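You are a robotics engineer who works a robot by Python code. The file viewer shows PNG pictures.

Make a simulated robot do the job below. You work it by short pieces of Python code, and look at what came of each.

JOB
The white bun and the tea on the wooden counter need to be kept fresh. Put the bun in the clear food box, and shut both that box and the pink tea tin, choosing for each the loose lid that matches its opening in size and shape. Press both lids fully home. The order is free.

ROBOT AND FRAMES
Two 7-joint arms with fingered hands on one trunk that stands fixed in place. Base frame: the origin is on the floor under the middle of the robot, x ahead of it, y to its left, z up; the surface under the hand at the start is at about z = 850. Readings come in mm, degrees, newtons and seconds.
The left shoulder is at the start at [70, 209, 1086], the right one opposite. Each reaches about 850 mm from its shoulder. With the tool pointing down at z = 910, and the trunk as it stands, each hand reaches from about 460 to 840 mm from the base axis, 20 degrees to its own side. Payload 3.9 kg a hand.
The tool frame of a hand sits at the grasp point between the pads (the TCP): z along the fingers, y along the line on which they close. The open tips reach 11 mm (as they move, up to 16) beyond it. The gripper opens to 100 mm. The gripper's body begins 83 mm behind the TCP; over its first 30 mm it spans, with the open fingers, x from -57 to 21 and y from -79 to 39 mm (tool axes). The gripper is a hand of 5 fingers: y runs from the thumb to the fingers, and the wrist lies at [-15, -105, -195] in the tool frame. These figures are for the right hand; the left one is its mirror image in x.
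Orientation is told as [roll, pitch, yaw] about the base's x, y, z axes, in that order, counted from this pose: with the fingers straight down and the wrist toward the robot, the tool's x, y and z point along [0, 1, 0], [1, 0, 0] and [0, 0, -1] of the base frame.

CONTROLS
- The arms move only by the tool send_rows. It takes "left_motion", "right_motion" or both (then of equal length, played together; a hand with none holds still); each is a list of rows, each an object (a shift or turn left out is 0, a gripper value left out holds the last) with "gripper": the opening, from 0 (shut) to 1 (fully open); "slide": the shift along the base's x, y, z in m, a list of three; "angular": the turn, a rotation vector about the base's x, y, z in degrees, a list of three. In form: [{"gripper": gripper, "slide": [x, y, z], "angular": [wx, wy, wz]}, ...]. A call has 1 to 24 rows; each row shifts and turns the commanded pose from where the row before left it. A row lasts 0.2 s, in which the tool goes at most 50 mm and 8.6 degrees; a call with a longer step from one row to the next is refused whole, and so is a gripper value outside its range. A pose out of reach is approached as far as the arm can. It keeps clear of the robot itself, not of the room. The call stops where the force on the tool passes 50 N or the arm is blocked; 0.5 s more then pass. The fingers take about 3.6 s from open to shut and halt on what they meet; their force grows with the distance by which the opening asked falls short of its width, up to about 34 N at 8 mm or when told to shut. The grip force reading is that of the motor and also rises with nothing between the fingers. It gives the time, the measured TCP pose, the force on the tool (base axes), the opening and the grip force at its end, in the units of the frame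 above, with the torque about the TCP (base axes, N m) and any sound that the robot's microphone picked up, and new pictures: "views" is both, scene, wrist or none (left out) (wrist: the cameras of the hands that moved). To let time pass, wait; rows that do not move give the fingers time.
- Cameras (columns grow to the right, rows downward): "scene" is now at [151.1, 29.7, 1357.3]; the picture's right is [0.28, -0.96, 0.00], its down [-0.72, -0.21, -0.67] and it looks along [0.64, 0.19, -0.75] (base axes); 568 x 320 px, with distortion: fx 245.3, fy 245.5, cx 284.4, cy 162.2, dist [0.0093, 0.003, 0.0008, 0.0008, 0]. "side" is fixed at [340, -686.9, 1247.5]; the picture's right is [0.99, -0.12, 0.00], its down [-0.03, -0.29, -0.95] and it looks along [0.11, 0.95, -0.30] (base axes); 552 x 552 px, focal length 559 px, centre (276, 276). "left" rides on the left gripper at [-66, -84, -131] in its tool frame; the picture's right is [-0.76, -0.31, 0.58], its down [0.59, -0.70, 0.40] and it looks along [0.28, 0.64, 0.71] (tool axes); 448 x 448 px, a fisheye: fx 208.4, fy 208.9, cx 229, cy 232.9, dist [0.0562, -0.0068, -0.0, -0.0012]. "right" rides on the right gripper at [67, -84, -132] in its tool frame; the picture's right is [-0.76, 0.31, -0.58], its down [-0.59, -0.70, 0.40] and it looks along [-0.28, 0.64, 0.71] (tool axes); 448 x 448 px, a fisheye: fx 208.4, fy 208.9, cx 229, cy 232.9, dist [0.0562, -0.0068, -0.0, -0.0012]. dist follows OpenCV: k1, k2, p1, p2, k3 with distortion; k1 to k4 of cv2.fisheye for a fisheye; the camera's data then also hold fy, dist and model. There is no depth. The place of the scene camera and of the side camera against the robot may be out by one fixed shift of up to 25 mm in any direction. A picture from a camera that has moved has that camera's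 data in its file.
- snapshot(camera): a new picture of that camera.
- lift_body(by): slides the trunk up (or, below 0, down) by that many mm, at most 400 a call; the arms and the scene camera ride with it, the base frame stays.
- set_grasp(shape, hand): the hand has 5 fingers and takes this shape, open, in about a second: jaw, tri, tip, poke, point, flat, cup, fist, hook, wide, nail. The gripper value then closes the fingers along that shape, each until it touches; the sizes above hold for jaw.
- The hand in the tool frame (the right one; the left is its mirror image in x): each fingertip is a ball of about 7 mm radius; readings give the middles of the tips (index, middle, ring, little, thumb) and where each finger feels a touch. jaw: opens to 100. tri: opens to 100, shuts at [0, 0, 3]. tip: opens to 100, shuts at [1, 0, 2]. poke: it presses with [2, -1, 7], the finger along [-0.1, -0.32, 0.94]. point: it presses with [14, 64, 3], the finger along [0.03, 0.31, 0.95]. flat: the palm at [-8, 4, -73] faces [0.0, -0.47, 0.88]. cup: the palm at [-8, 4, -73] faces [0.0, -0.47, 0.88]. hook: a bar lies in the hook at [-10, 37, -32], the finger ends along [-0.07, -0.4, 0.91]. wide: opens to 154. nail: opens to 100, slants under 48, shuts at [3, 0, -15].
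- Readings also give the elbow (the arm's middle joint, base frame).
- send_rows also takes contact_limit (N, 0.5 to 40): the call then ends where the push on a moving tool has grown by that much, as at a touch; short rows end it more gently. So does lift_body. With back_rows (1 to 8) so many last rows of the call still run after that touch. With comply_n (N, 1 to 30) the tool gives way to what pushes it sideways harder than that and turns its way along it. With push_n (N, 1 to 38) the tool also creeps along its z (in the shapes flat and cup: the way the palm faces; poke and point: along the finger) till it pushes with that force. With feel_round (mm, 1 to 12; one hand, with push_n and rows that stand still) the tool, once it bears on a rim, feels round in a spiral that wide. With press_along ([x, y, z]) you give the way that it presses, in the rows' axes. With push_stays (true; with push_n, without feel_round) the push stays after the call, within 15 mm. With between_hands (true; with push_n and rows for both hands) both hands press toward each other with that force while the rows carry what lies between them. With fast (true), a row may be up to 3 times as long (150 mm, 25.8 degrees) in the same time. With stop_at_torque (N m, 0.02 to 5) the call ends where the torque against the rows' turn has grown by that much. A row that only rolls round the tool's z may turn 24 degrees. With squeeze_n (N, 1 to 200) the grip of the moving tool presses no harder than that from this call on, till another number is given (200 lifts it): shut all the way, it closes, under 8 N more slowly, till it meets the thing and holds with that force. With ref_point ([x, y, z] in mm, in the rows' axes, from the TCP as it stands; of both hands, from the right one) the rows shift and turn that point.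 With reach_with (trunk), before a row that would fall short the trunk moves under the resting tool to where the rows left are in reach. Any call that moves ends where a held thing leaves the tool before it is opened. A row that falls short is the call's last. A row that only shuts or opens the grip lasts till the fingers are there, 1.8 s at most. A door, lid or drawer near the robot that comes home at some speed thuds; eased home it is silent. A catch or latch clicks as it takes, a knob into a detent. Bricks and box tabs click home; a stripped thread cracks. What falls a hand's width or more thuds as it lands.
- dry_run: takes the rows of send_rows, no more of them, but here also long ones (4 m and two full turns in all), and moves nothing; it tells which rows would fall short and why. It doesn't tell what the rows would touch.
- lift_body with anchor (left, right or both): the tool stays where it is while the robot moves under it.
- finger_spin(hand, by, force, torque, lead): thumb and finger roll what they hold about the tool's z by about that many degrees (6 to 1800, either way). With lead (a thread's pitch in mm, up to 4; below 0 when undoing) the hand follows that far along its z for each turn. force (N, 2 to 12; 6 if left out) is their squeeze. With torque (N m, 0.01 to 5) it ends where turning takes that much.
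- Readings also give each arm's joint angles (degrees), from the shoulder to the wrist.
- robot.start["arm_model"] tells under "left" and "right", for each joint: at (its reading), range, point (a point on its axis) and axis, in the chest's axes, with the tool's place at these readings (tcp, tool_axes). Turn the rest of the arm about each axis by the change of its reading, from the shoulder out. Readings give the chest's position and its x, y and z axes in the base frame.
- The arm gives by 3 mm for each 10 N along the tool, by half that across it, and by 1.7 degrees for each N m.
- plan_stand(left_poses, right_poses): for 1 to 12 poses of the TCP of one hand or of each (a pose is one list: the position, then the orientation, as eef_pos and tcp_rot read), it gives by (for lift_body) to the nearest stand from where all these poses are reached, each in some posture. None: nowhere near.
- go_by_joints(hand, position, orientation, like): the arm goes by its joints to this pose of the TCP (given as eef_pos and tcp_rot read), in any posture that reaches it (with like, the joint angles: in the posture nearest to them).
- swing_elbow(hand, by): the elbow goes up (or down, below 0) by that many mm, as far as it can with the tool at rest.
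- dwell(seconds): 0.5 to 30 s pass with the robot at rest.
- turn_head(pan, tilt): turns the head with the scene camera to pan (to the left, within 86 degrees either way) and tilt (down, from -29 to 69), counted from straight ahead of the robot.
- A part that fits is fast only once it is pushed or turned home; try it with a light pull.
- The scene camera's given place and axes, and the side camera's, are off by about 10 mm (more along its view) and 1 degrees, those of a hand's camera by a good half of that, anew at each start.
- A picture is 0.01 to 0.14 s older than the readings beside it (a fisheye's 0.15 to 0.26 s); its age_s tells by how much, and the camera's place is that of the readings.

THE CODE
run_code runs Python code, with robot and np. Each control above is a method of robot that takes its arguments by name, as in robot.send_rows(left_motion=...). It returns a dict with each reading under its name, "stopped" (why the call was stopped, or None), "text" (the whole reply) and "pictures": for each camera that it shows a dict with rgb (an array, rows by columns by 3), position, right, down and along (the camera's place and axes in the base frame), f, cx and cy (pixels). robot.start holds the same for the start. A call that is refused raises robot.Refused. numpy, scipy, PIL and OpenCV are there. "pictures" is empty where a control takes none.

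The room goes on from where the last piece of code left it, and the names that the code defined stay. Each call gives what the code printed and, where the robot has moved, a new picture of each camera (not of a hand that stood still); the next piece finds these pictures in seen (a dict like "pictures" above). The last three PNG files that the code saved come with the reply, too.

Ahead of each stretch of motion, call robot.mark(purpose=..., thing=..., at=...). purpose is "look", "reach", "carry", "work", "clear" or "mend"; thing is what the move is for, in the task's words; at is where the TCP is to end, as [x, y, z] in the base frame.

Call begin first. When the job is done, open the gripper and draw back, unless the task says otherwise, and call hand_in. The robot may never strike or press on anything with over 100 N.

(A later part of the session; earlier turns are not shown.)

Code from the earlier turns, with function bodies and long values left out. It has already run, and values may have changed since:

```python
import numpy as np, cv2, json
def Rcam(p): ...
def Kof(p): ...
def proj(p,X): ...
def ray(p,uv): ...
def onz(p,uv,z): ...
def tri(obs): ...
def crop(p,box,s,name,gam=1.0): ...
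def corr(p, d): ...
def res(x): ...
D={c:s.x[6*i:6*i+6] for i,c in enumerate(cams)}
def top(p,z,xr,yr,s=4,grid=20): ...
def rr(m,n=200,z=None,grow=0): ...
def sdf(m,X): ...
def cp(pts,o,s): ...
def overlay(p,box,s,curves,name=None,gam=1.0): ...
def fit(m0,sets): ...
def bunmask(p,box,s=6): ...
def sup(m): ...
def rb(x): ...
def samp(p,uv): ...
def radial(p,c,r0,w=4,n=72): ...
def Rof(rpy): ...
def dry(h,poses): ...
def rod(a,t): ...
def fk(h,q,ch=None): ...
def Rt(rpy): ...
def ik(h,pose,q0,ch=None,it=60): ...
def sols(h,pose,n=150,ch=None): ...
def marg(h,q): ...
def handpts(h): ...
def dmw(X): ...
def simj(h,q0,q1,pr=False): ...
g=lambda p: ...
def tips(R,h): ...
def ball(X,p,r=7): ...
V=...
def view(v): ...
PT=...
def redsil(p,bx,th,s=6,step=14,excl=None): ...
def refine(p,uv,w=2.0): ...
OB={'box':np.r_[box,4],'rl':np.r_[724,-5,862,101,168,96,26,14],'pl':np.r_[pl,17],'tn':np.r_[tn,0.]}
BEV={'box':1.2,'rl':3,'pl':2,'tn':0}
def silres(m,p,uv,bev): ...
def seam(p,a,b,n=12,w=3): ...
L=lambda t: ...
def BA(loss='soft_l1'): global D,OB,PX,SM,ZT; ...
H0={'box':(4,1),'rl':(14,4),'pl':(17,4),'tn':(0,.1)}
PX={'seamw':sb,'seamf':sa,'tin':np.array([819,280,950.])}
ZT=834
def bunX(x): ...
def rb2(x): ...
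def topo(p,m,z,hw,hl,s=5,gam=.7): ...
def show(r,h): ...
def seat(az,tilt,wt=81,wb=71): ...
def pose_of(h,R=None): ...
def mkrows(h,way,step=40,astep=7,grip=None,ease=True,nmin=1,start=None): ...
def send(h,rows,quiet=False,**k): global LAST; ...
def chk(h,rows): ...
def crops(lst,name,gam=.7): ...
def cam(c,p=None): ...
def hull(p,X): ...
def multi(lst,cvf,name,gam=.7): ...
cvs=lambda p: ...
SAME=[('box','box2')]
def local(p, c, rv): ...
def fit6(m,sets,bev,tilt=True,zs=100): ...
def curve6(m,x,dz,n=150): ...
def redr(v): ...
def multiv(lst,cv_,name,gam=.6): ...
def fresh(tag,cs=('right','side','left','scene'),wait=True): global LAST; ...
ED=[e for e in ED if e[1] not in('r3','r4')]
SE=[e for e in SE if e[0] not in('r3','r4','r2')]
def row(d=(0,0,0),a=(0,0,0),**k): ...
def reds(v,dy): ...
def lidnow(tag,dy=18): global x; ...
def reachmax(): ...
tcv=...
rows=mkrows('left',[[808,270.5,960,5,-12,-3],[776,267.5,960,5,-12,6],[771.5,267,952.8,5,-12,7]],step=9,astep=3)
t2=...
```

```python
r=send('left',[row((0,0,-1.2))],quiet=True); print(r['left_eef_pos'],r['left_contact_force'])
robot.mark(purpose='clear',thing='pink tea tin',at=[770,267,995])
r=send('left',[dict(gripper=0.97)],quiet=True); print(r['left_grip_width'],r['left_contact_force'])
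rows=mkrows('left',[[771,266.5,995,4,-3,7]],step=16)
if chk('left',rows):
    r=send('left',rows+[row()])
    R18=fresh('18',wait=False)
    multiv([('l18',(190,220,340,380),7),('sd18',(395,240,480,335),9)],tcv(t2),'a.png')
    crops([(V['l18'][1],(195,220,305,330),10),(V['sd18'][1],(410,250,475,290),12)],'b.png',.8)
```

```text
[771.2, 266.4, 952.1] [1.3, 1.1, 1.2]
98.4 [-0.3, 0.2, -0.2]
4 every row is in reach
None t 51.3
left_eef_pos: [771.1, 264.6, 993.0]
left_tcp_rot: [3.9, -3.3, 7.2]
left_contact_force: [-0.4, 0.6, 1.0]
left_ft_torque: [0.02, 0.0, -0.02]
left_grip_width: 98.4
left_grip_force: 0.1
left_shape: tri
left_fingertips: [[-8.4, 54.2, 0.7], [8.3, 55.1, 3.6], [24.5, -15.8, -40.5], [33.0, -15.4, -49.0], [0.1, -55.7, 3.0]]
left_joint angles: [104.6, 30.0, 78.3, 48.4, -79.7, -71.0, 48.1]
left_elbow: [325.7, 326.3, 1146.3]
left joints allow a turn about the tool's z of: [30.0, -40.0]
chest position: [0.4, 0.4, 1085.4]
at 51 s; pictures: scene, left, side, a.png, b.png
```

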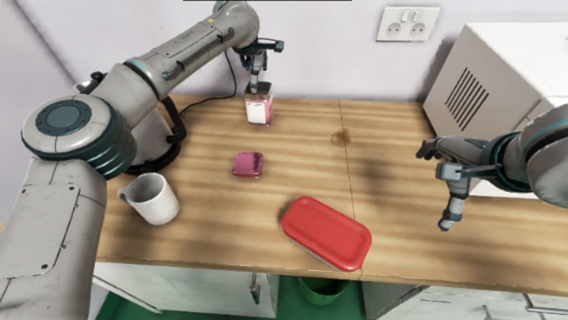

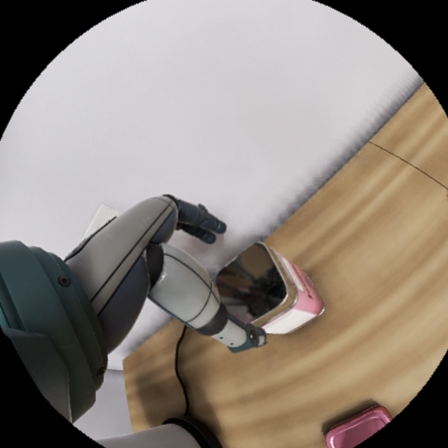

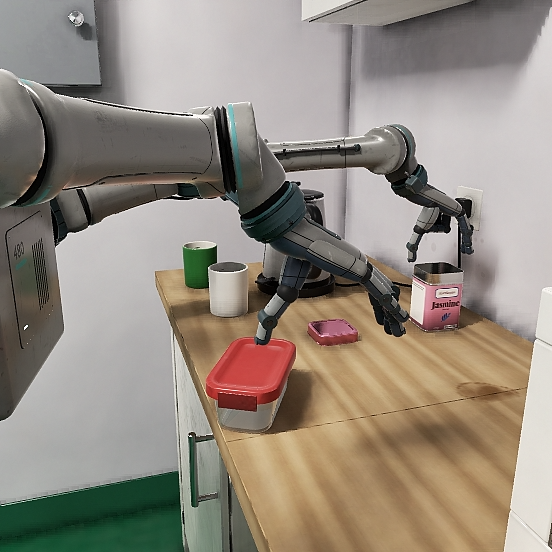

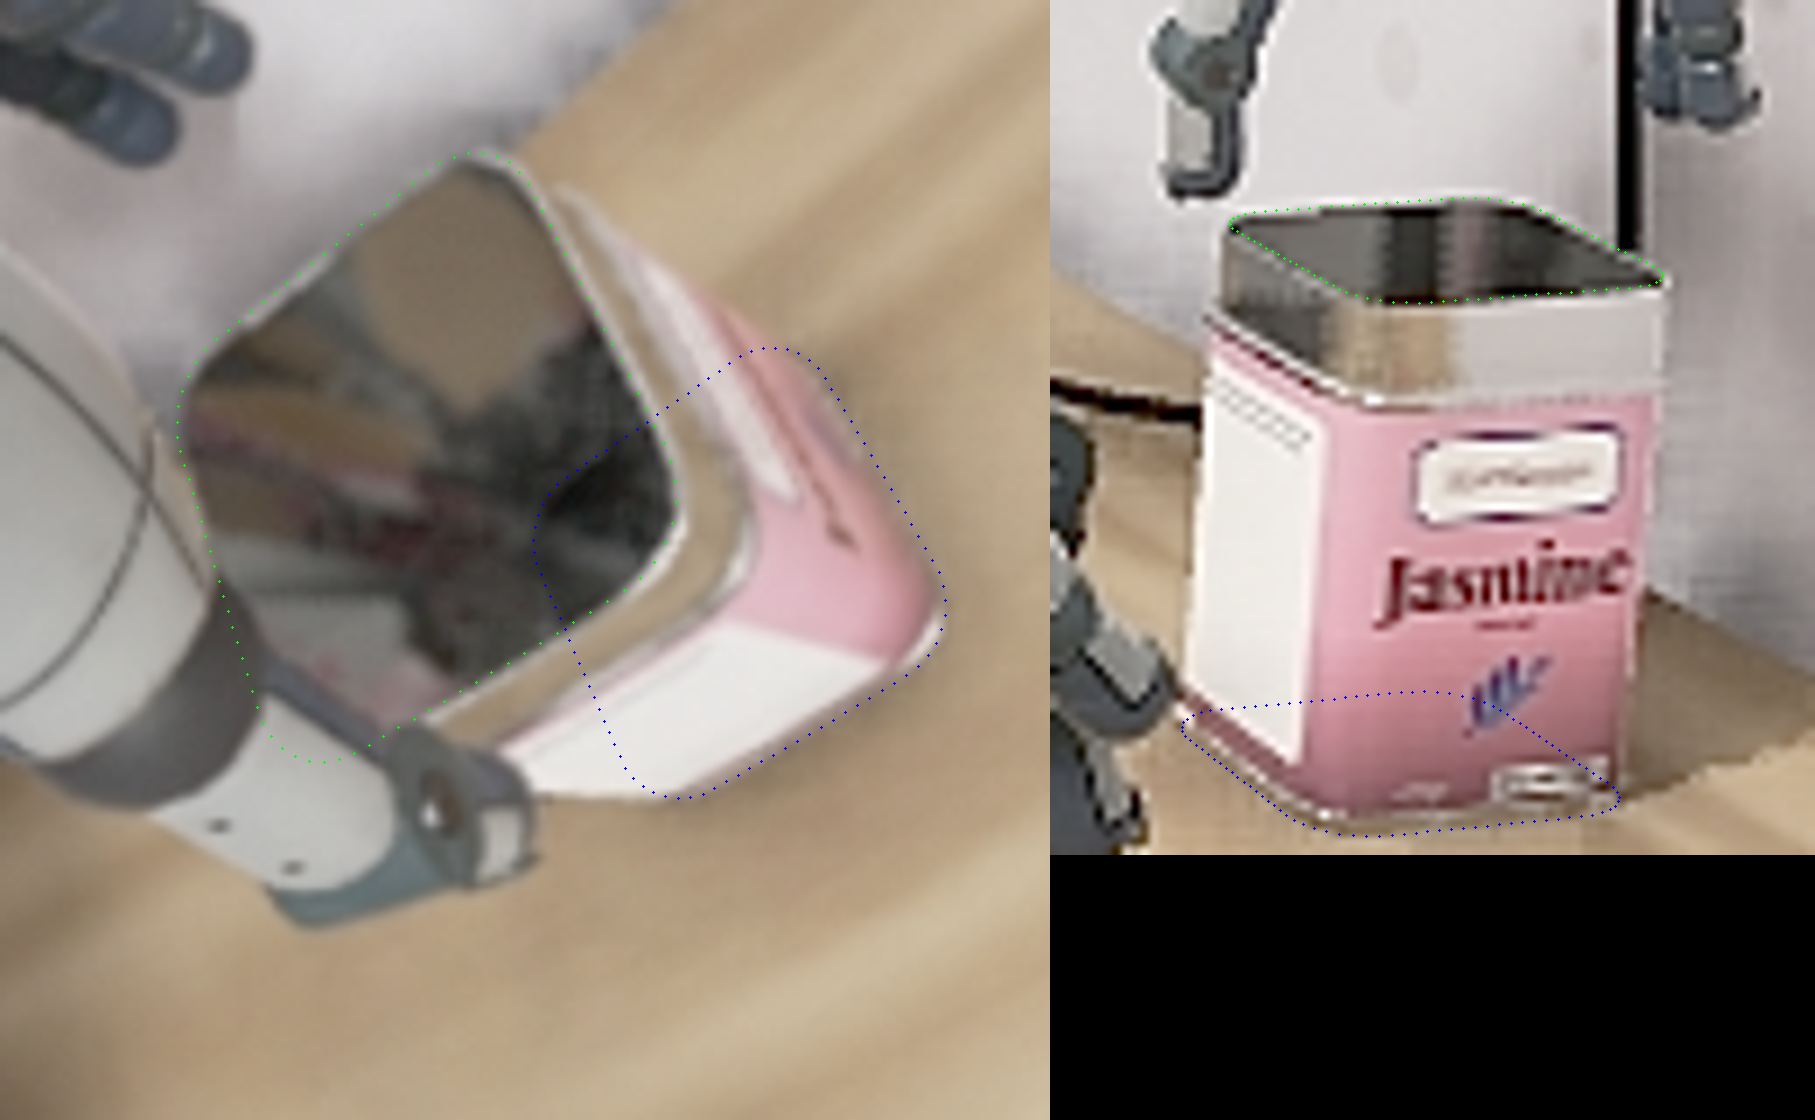

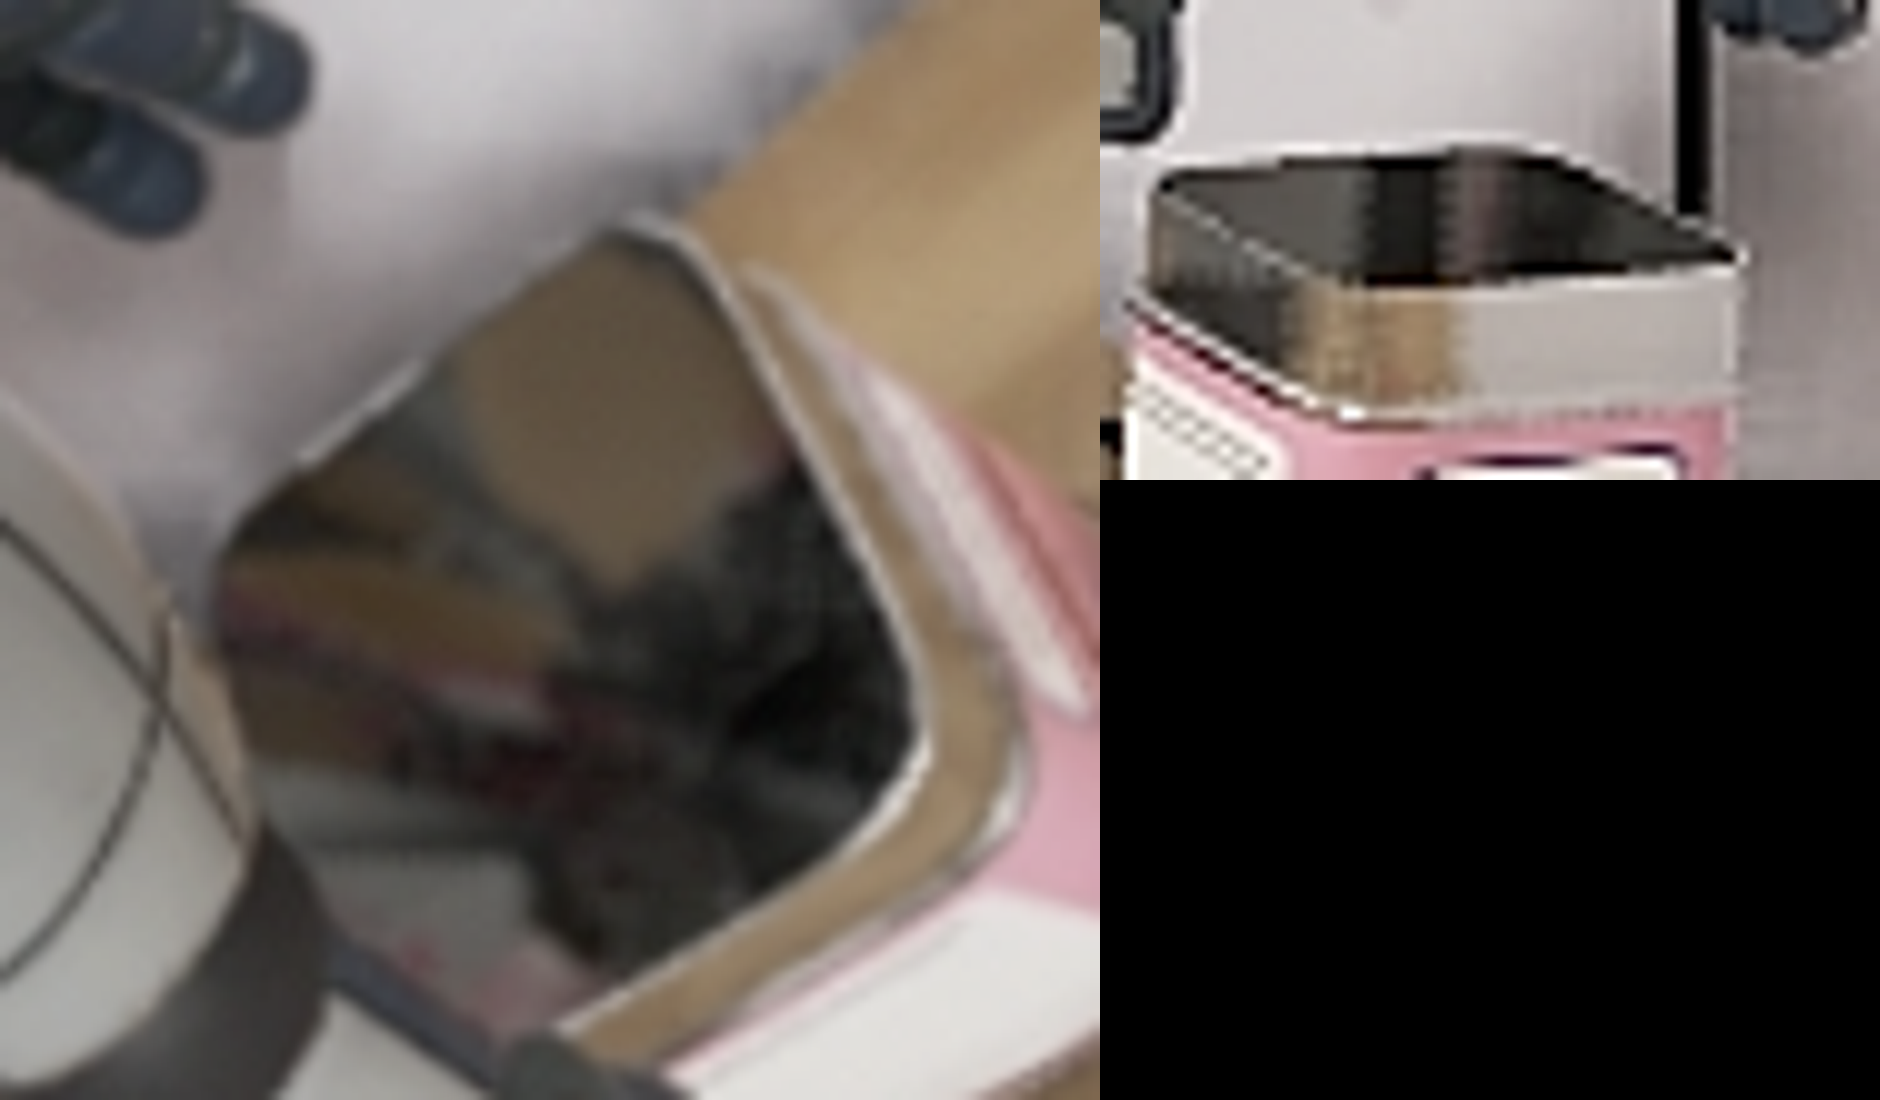

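```python
OB['tn2']=t2.copy(); H0['tn2']=(0,.1); BEV['tn2']=0; SAME.append(('tn','tn2'))
ut18=cp([(225,545),(270,495),(350,432),(440,358),(520,292),(590,240),(640,230),(690,258),(730,330),(790,440),(850,555),(900,655),(915,725),(890,785),(830,855),(740,908),(640,970),(560,1015),(218,600),(232,690)],(195,220),10)
ED.append(['tn2','l18',ut18,.6])
ED.append(['tn2','sd18',cp([(1152,187),(1180,172),(1300,160),(1400,152),(1500,147),(1570,163),(1650,207),(1735,255),(1690,268),(1550,280),(1400,287),(1320,276),(1230,228)],(410,250),12)-[1100/12,0],.6])
ED.append(['tn','l15',cp([(352,540),(375,492),(440,445),(510,383),(555,355),(590,365),(630,445),(668,530),(678,590),(645,640),(580,683),(500,735),(368,660)],(150,170),5),.8])
rows=mkrows('left',[[715,258,996,4,-2,8],[600,239,950,4,-1,11],[566,234,900,4,-1,11.8]],step=30,grip=0.95)
if chk('left',rows):
    robot.mark(purpose='reach',thing='pink lid of the tea tin',at=[566,234,862])
    r=send('left',rows+[row()])
    R19=fresh('19',wait=False)
    o=OB['pl']; multiv([('l19',(190,200,340,380),6),('sd19',(295,270,375,360),10)],[rr(o[:7],100,z=o[2]-2),rr(o[:7],100,z=850)],'a.png')
    multiv([('sc19',(235,70,285,135),10),('r19',(110,30,175,110),10),('l19',(170,60,300,200),5)],tcv(t2),'b.png')
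```

```text
10 every row is in reach
None t 53.9
left_eef_pos: [566.5, 236.0, 898.9]
left_tcp_rot: [3.9, -1.0, 11.5]
left_contact_force: [0.4, 0.0, 0.3]
left_ft_torque: [-0.04, -0.03, 0.0]
left_grip_width: 96.8
left_grip_force: 0.2
left_shape: tri
left_fingertips: [[-8.6, 53.5, 0.4], [9.2, 53.6, 3.6], [23.4, -16.6, -40.6], [33.5, -16.6, -49.2], [0.1, -55.7, 3.0]]
left_joint angles: [111.2, 62.7, 67.5, 114.7, -96.1, -82.6, 92.8]
left_elbow: [218.5, 450.7, 1130.9]
left joints allow a turn about the tool's z of: [300.0, -120.0]
chest position: [0.1, -0.5, 1085.3]
at 54 s; pictures: scene, left, side, a.png, b.png
```

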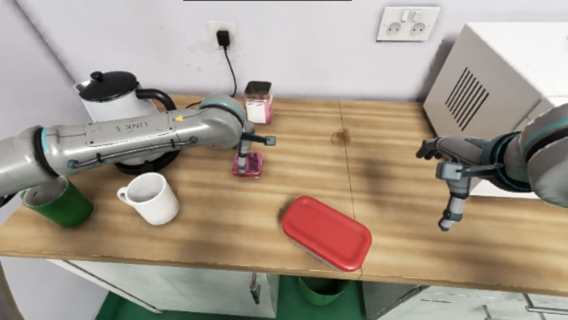

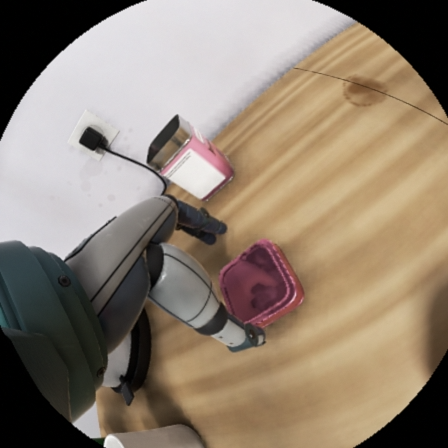

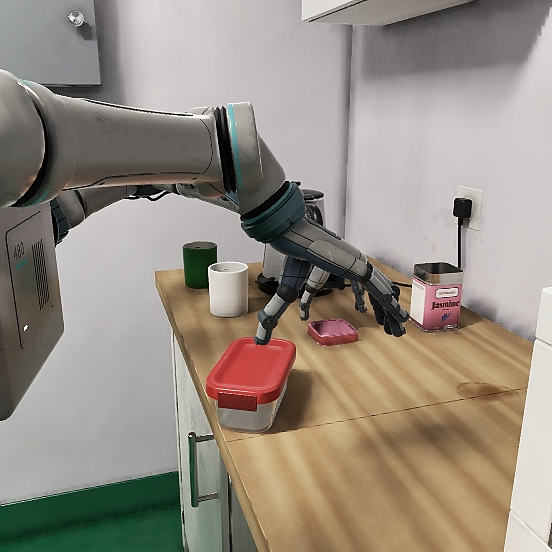

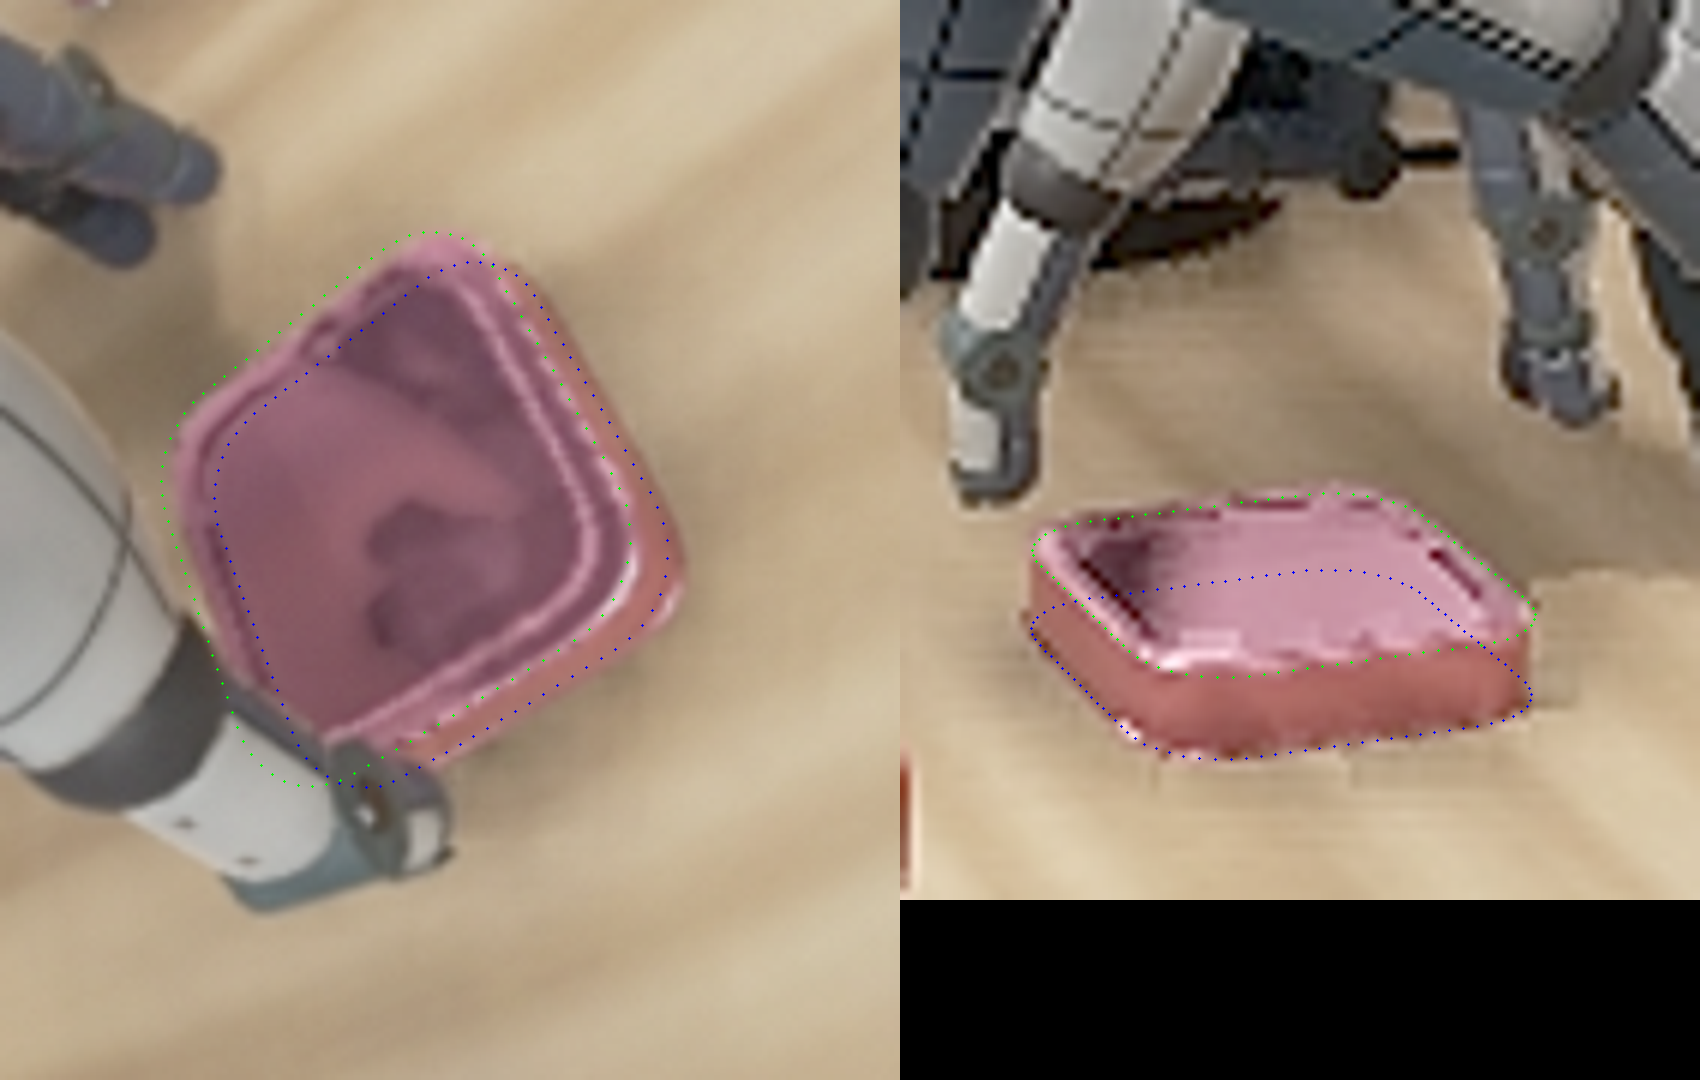

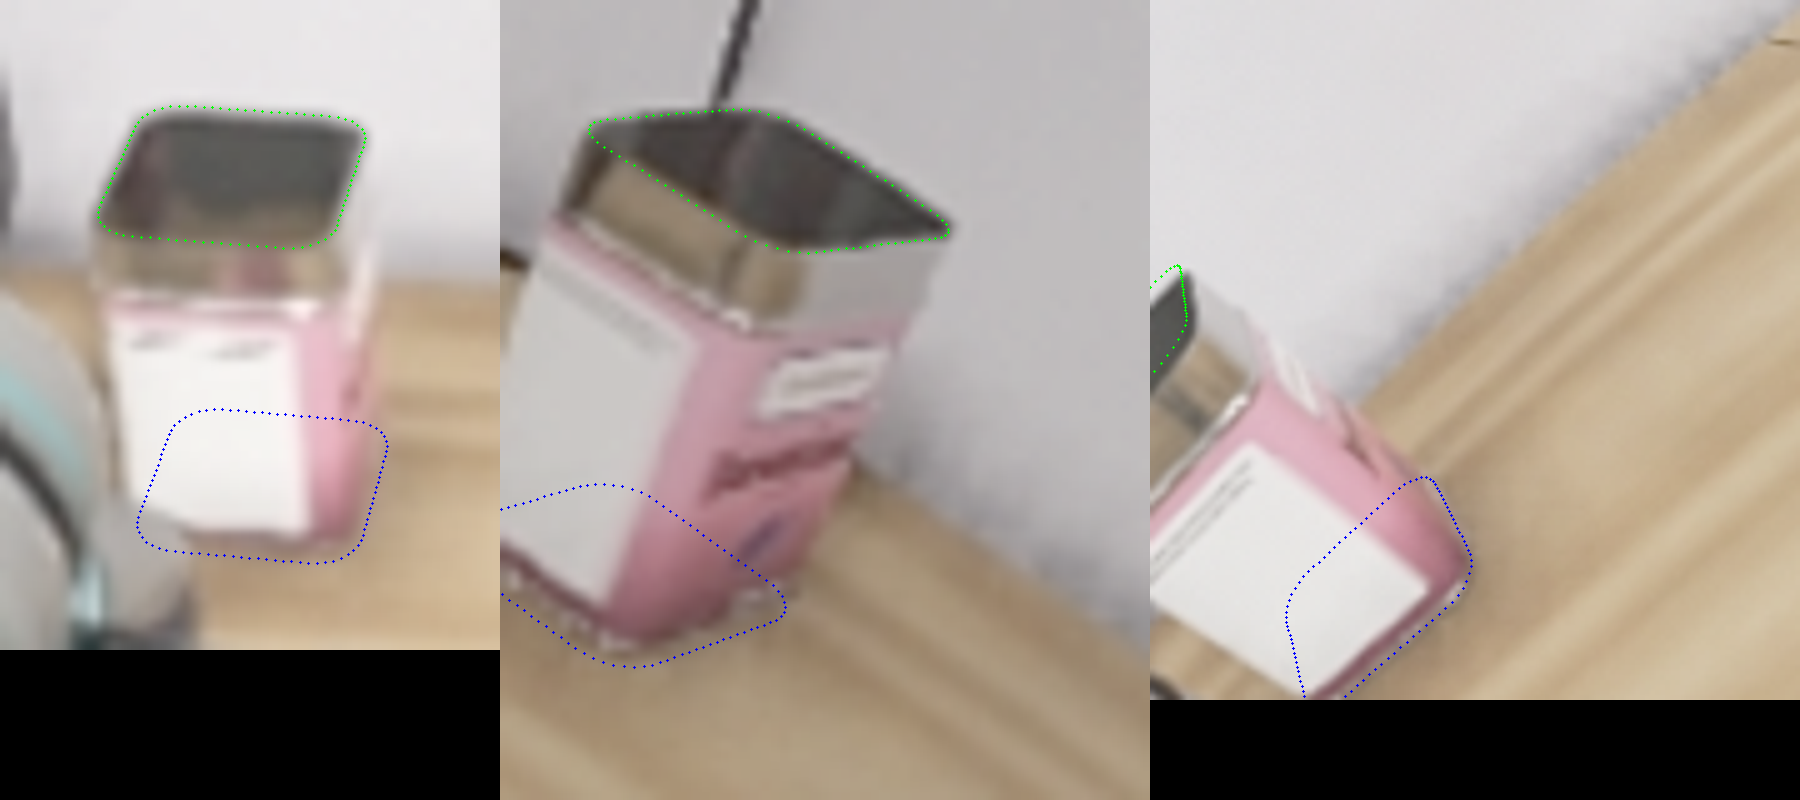

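```python
up19=cp([(440,235),(400,252),(340,300),(270,357),(205,410),(175,465),(178,540),(200,620),(480,245),(530,285),(580,355),(640,465),(678,535),(685,585),(660,630),(590,675),(510,723),(450,758)],(190,200),6)
ED.append(['pl','l19',up19,.7])
PT['seamw']['l19']=cp((1770-1150,40),(170,60),5)
sa=PX['seamf']; sb=PX['seamw']
SE+=[('l19',np.r_[seam(view('l19'),L(.42),L(.58),5,4),seam(view('l19'),L(.8),L(.95),3,4)]),('l18',seam(view('l18'),L(.8),L(.97),5,4)),('l15',seam(view('l15'),L(.85),L(.97),4,4))]
rep=BA(); print(D,OB,ZT,sep='\n')
for n,v,uv,s_ in ED:
    if v in('l15','l18','l19','sd18'): e=silres(OB[n],view(v),uv,BEV[n]); print(n,v,round(e.mean(),2),round(e.std(),2))
xl,e=fit6(OB['pl'],[(view('l19'),up19)],2,tilt=False,zs=.3); print('lid',xl,e)
xt,e=fit6(OB['tn2'],[(view('l18'),ut18)],0,tilt=False,zs=.3); print('tin',xt,e)
```

```text
{'scene': array([ 14.1, -14.5,   8.5,  -0.4,   0.5,   1. ]), 'side': array([12.4, -1.3, -6.5,  0.4,  0.1, -0.1]), 'left': array([ -2.1,  -5.1, -12.3,  -0.2,   0.6,   0.2]), 'right': array([ 2.5,  2. , -4.7, -0.3,  0.2, -0.2])}
{'box': array([403.6,   4.4, 909.2,  71.3, 160.5,  90.2,  26.1,   4.7]), 'rl': array([715.6, -11.2, 875.6, 101.4, 169.6,  97.8,  30.3,  16.7]), 'pl': array([564.6, 233.3, 866.8,  11.8,  76.8,  77. ,  15.7,  16.9]), 'tn': array([813.6, 272.4, 962.6,  -4.1,  70. ,  69.6,  12.2,   0. ]), 'box2': array([404.1,   3.2, 909.2,  71.7, 160.5,  90.2,  26.1,   4.7]), 'tn2': array([771.1, 268.6, 962.6,   7.2,  70. ,  69.6,  12.2,   0. ])}
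849.4517109826818
tn2 l18 -0.17 0.28
tn2 sd18 0.06 0.26
tn l15 0.14 0.39
pl l19 0.04 0.63
lid [564.2 232.9 866.8  11.8  -0.    0. ] 0.35459364525296017
tin [771.2 268.7 962.6   7.2  -0.    0. ] 0.10148979538270422
at 54 s; pictures: none, as the robot has not moved
```

```python
rows=mkrows('left',[[565.3,233.5,880,4,-1,11.9],[565.3,233.5,864,4,-1,11.9]],step=12)
if chk('left',rows):
    r=send('left',rows,quiet=True); print(r['left_eef_pos'],r['left_tcp_rot'],r['left_contact_force'])
    dz=862.5-r['left_eef_pos'][2]
    if np.linalg.norm(r['left_contact_force'])<3:
        r=send('left',[row((0,0,dz if abs(dz)>.7 else 0),gripper=0.6),dict(gripper=0.6),row()],squeeze_n=16)
        R20=fresh('20',('left','side'),wait=False)
        o=OB['pl']; multiv([('l20',(160,190,310,370),6),('sd20',(295,280,375,360),10)],[rr(o[:7],100,z=o[2]-2),rr(o[:7],100,z=850)],'a.png')
```

```text
5 every row is in reach
[564.1, 233.8, 863.6] [3.8, -1.1, 12.1] [-0.5, 1.2, -0.4]
None t 56.4
left_eef_pos: [564.9, 234.1, 863.5]
left_tcp_rot: [3.8, -1.0, 11.9]
left_contact_force: [-2.0, 0.3, 2.7]
left_mean force: [-0.73, -0.08, 2.16]
left_ft_torque: [-0.05, 0.06, 0.01]
left_grip_width: 79.4
left_grip_force: 16.4
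left_shape: tri
left_fingertips: [[-9.3, 44.3, 2.6], [9.2, 43.1, 4.4], [23.0, -18.1, -45.0], [32.2, -16.9, -52.9], [0.1, -47.6, 4.0]]
left_touch: [[-8.8, 38.3, -1.2], [8.7, 37.9, 4.1], -, -, [-0.4, -44.4, 3.7]]
left_joint angles: [108.3, 61.9, 64.8, 114.8, -101.8, -79.2, 95.8]
left_elbow: [223.0, 451.7, 1125.2]
left joints allow a turn about the tool's z of: [300.0, -120.0]
chest position: [-0.2, -0.6, 1085.3]
at 56 s; pictures: scene, left, side, a.png
```

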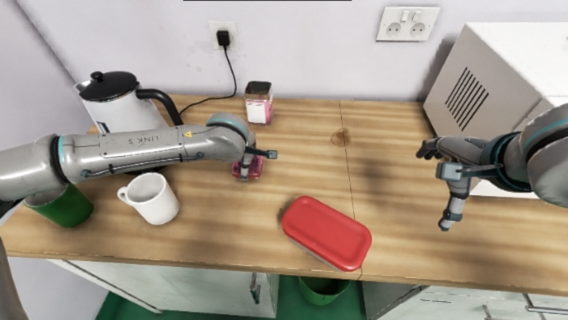

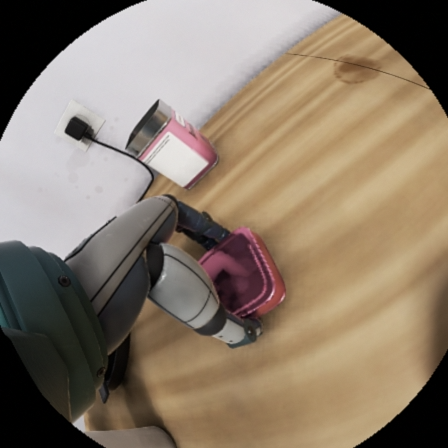

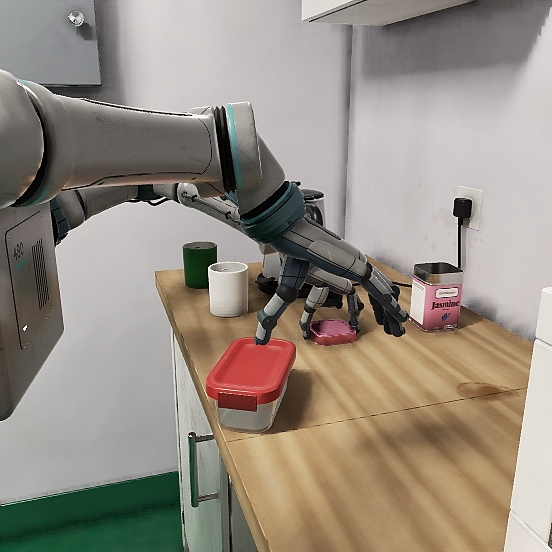

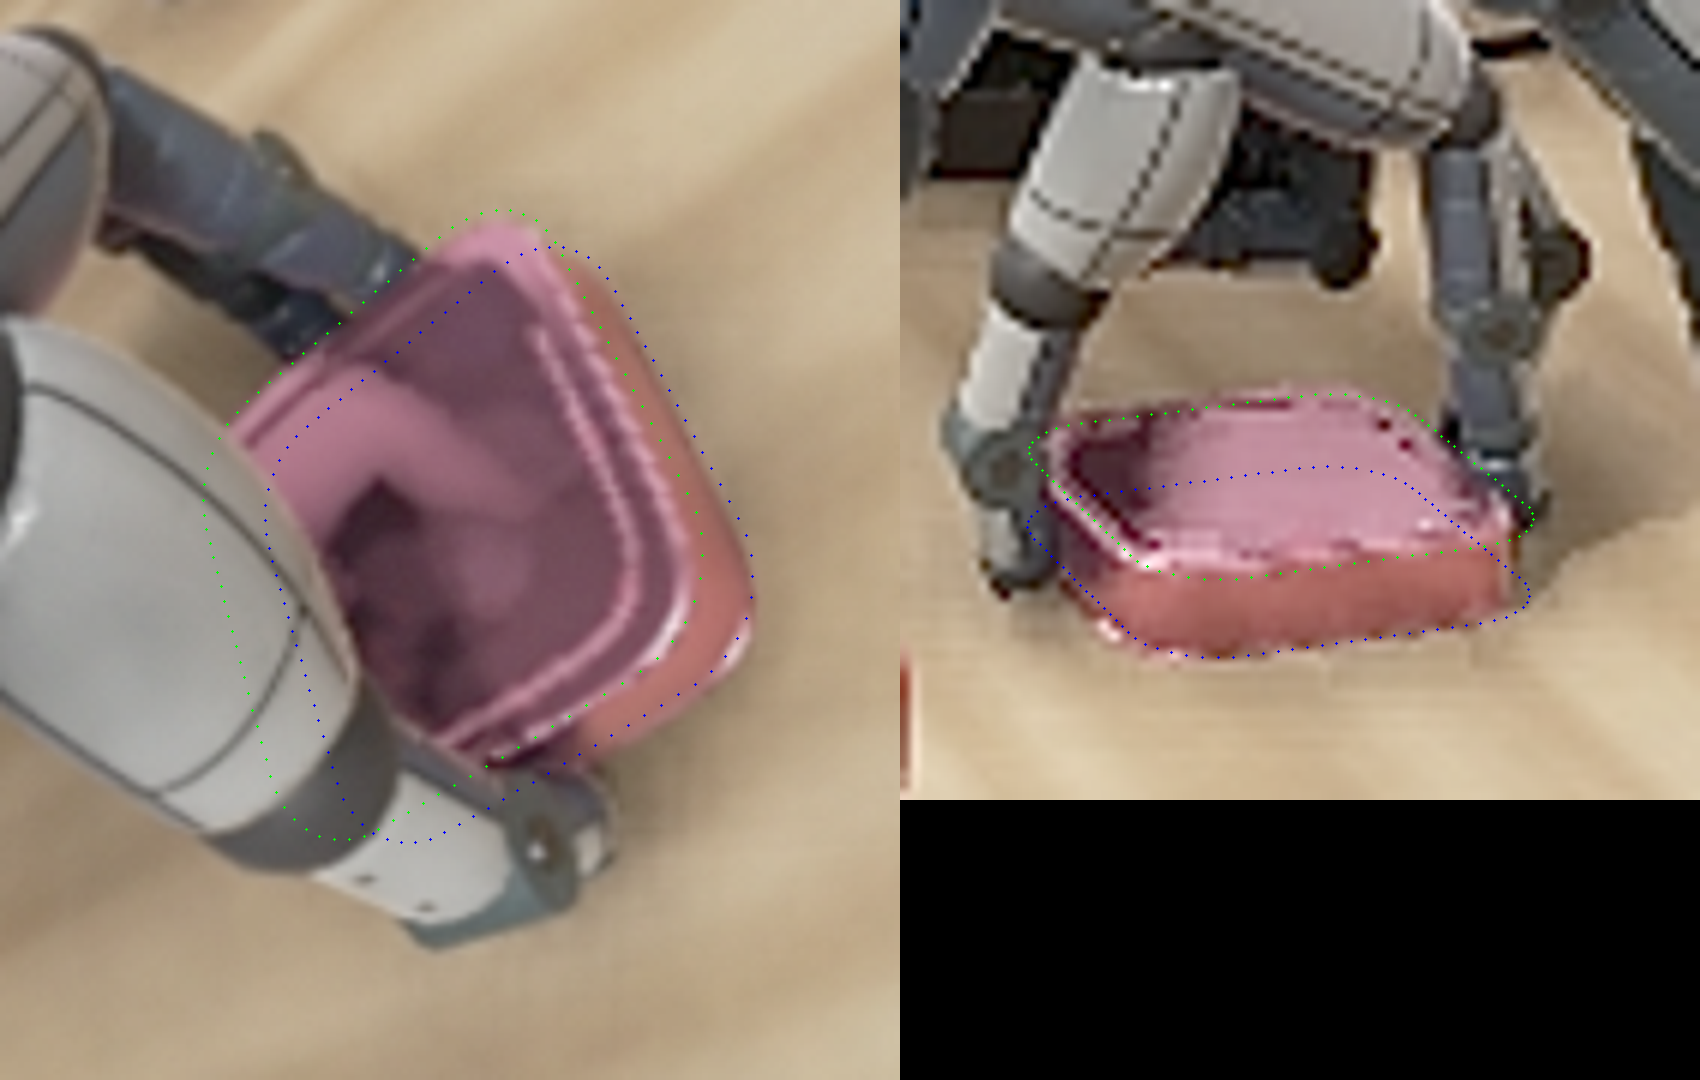

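```python
rows=mkrows('left',[[572,235,905,4,-1,11.5],[660,250,995,4,-1,9.5],[745,264,998,4,-1,7.6],[774,269.3,987,4,-1,7.2]],step=28)
if chk('left',rows):
    robot.mark(purpose='carry',thing='pink lid of the tea tin',at=[774,269,975])
    r=send('left',rows+[row(),row()])
    R21=fresh('21',wait=False)
    o=OB['pl'].copy(); o[:4]=[771.2,268.7,r['left_eef_pos'][2]+3.5,7.2]
    multiv([('l21',(180,205,340,365),6),('sd21',(398,230,478,335),9)],[rr(o[:7],100,z=o[2]-2),rr(o[:7],100,z=o[2]-17),rr(OB['tn2'][:7],100)],'a.png')
```

```text
12 every row is in reach
None t 59.3
left_eef_pos: [773.9, 268.2, 986.6]
left_tcp_rot: [3.9, -1.1, 7.3]
left_contact_force: [0.3, 0.6, 0.1]
left_mean force: [0.55, -0.19, -0.14]
left_ft_torque: [-0.03, -0.01, 0.01]
left_grip_width: 73.7
left_grip_force: 16.2
left_shape: tri
left_fingertips: [[-9.3, 44.3, 2.6], [9.2, 43.1, 4.4], [22.7, -19.1, -55.7], [32.7, -16.4, -62.7], [1.3, -48.1, 3.8]]
left_touch: [[-9.0, 37.7, -2.1], [9.5, 39.2, 4.0], -, -, [-0.5, -43.0, 2.7]]
left_joint angles: [103.1, 26.7, 79.6, 42.0, -77.4, -73.1, 45.0]
left_elbow: [336.2, 311.9, 1138.5]
left joints allow a turn about the tool's z of: [30.0, -40.0]
chest position: [-0.4, 0.1, 1086.2]
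at 59 s; pictures: scene, left, side, a.png
```

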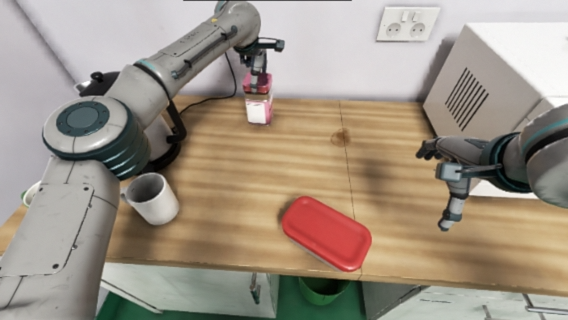

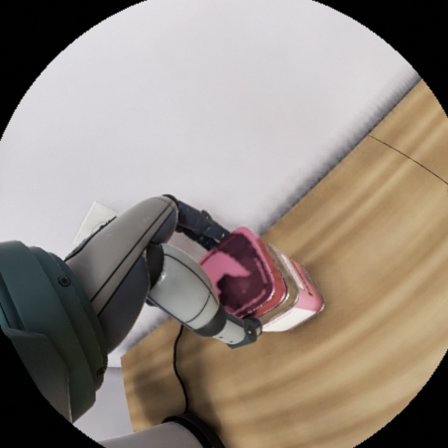

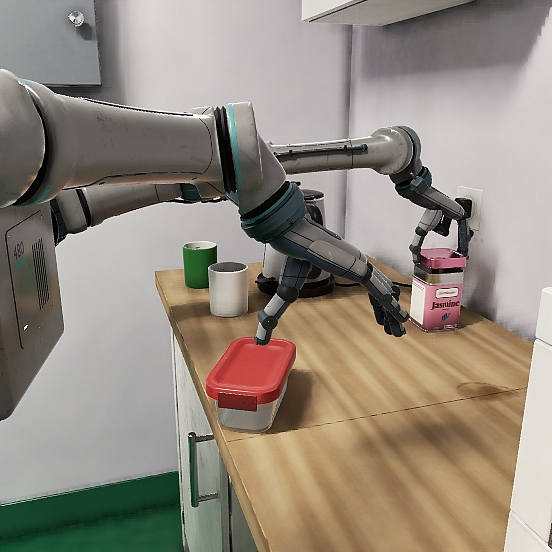

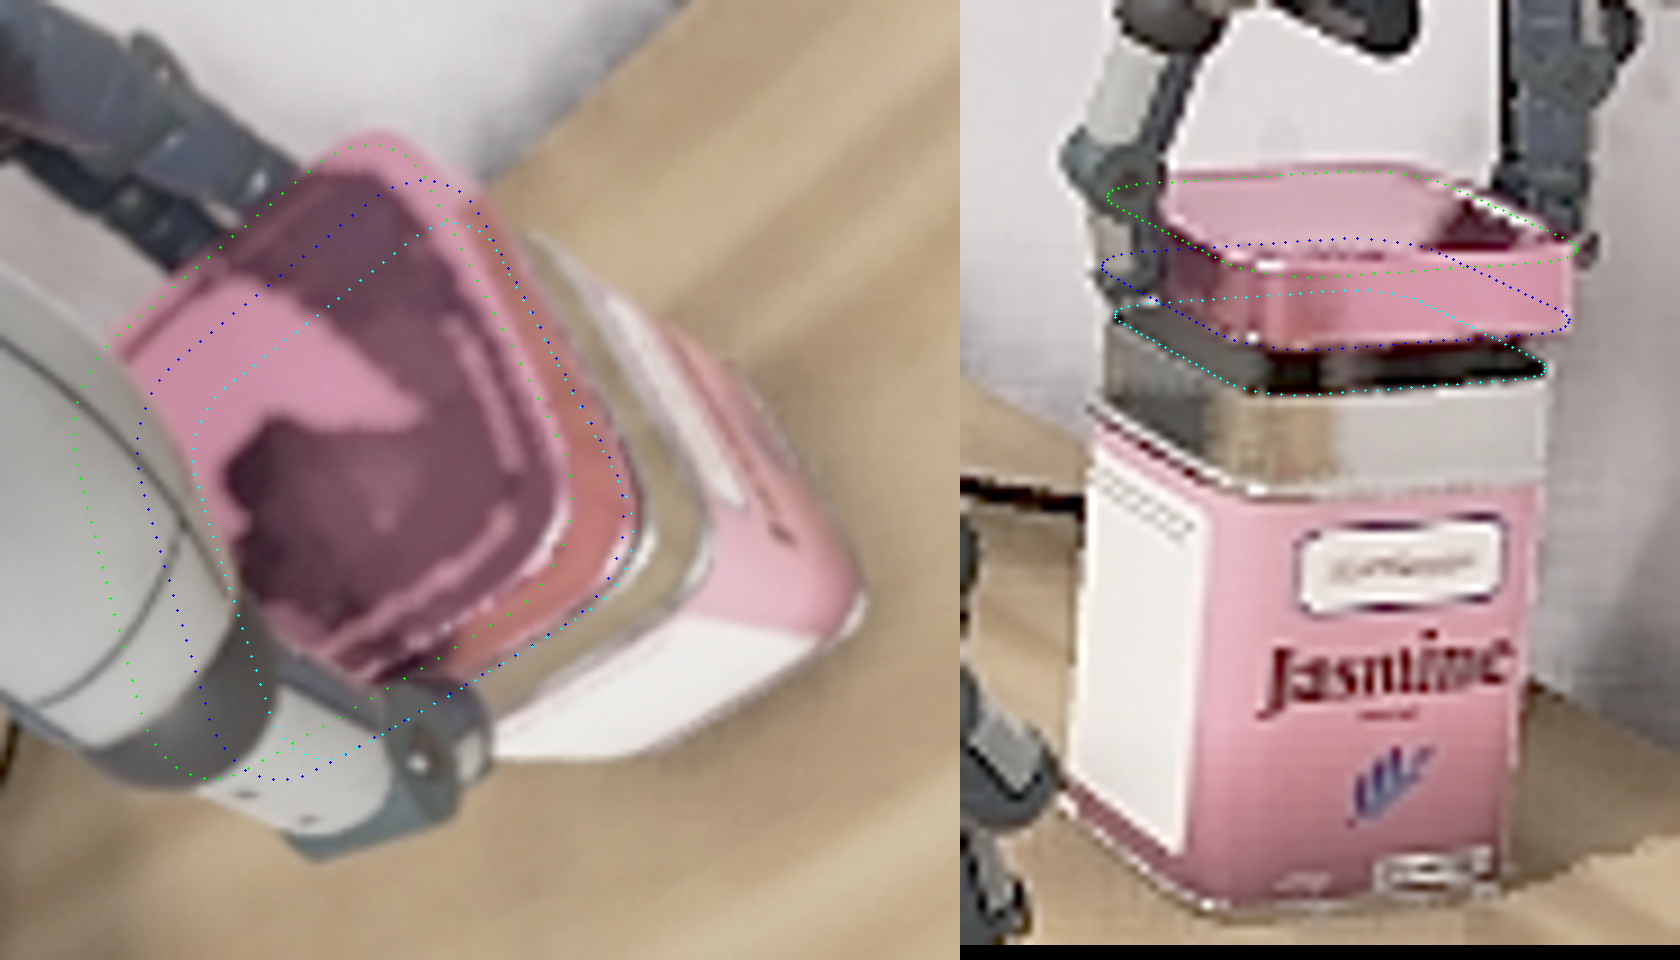

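```python
crops([(V['l21'][1],(195,220,310,335),10),(V['sd21'][1],(408,240,474,292),11)],'a.png',.8)
multiv([('sc21',(235,60,285,130),12),('r21',(115,15,180,95),12)],[rr(o[:7],60,z=o[2]-2),rr(o[:7],60,z=o[2]-17),rr(OB['tn2'][:7],60)],'b.png',.8)
```

```text
at 59 s; pictures: a.png, b.png
```

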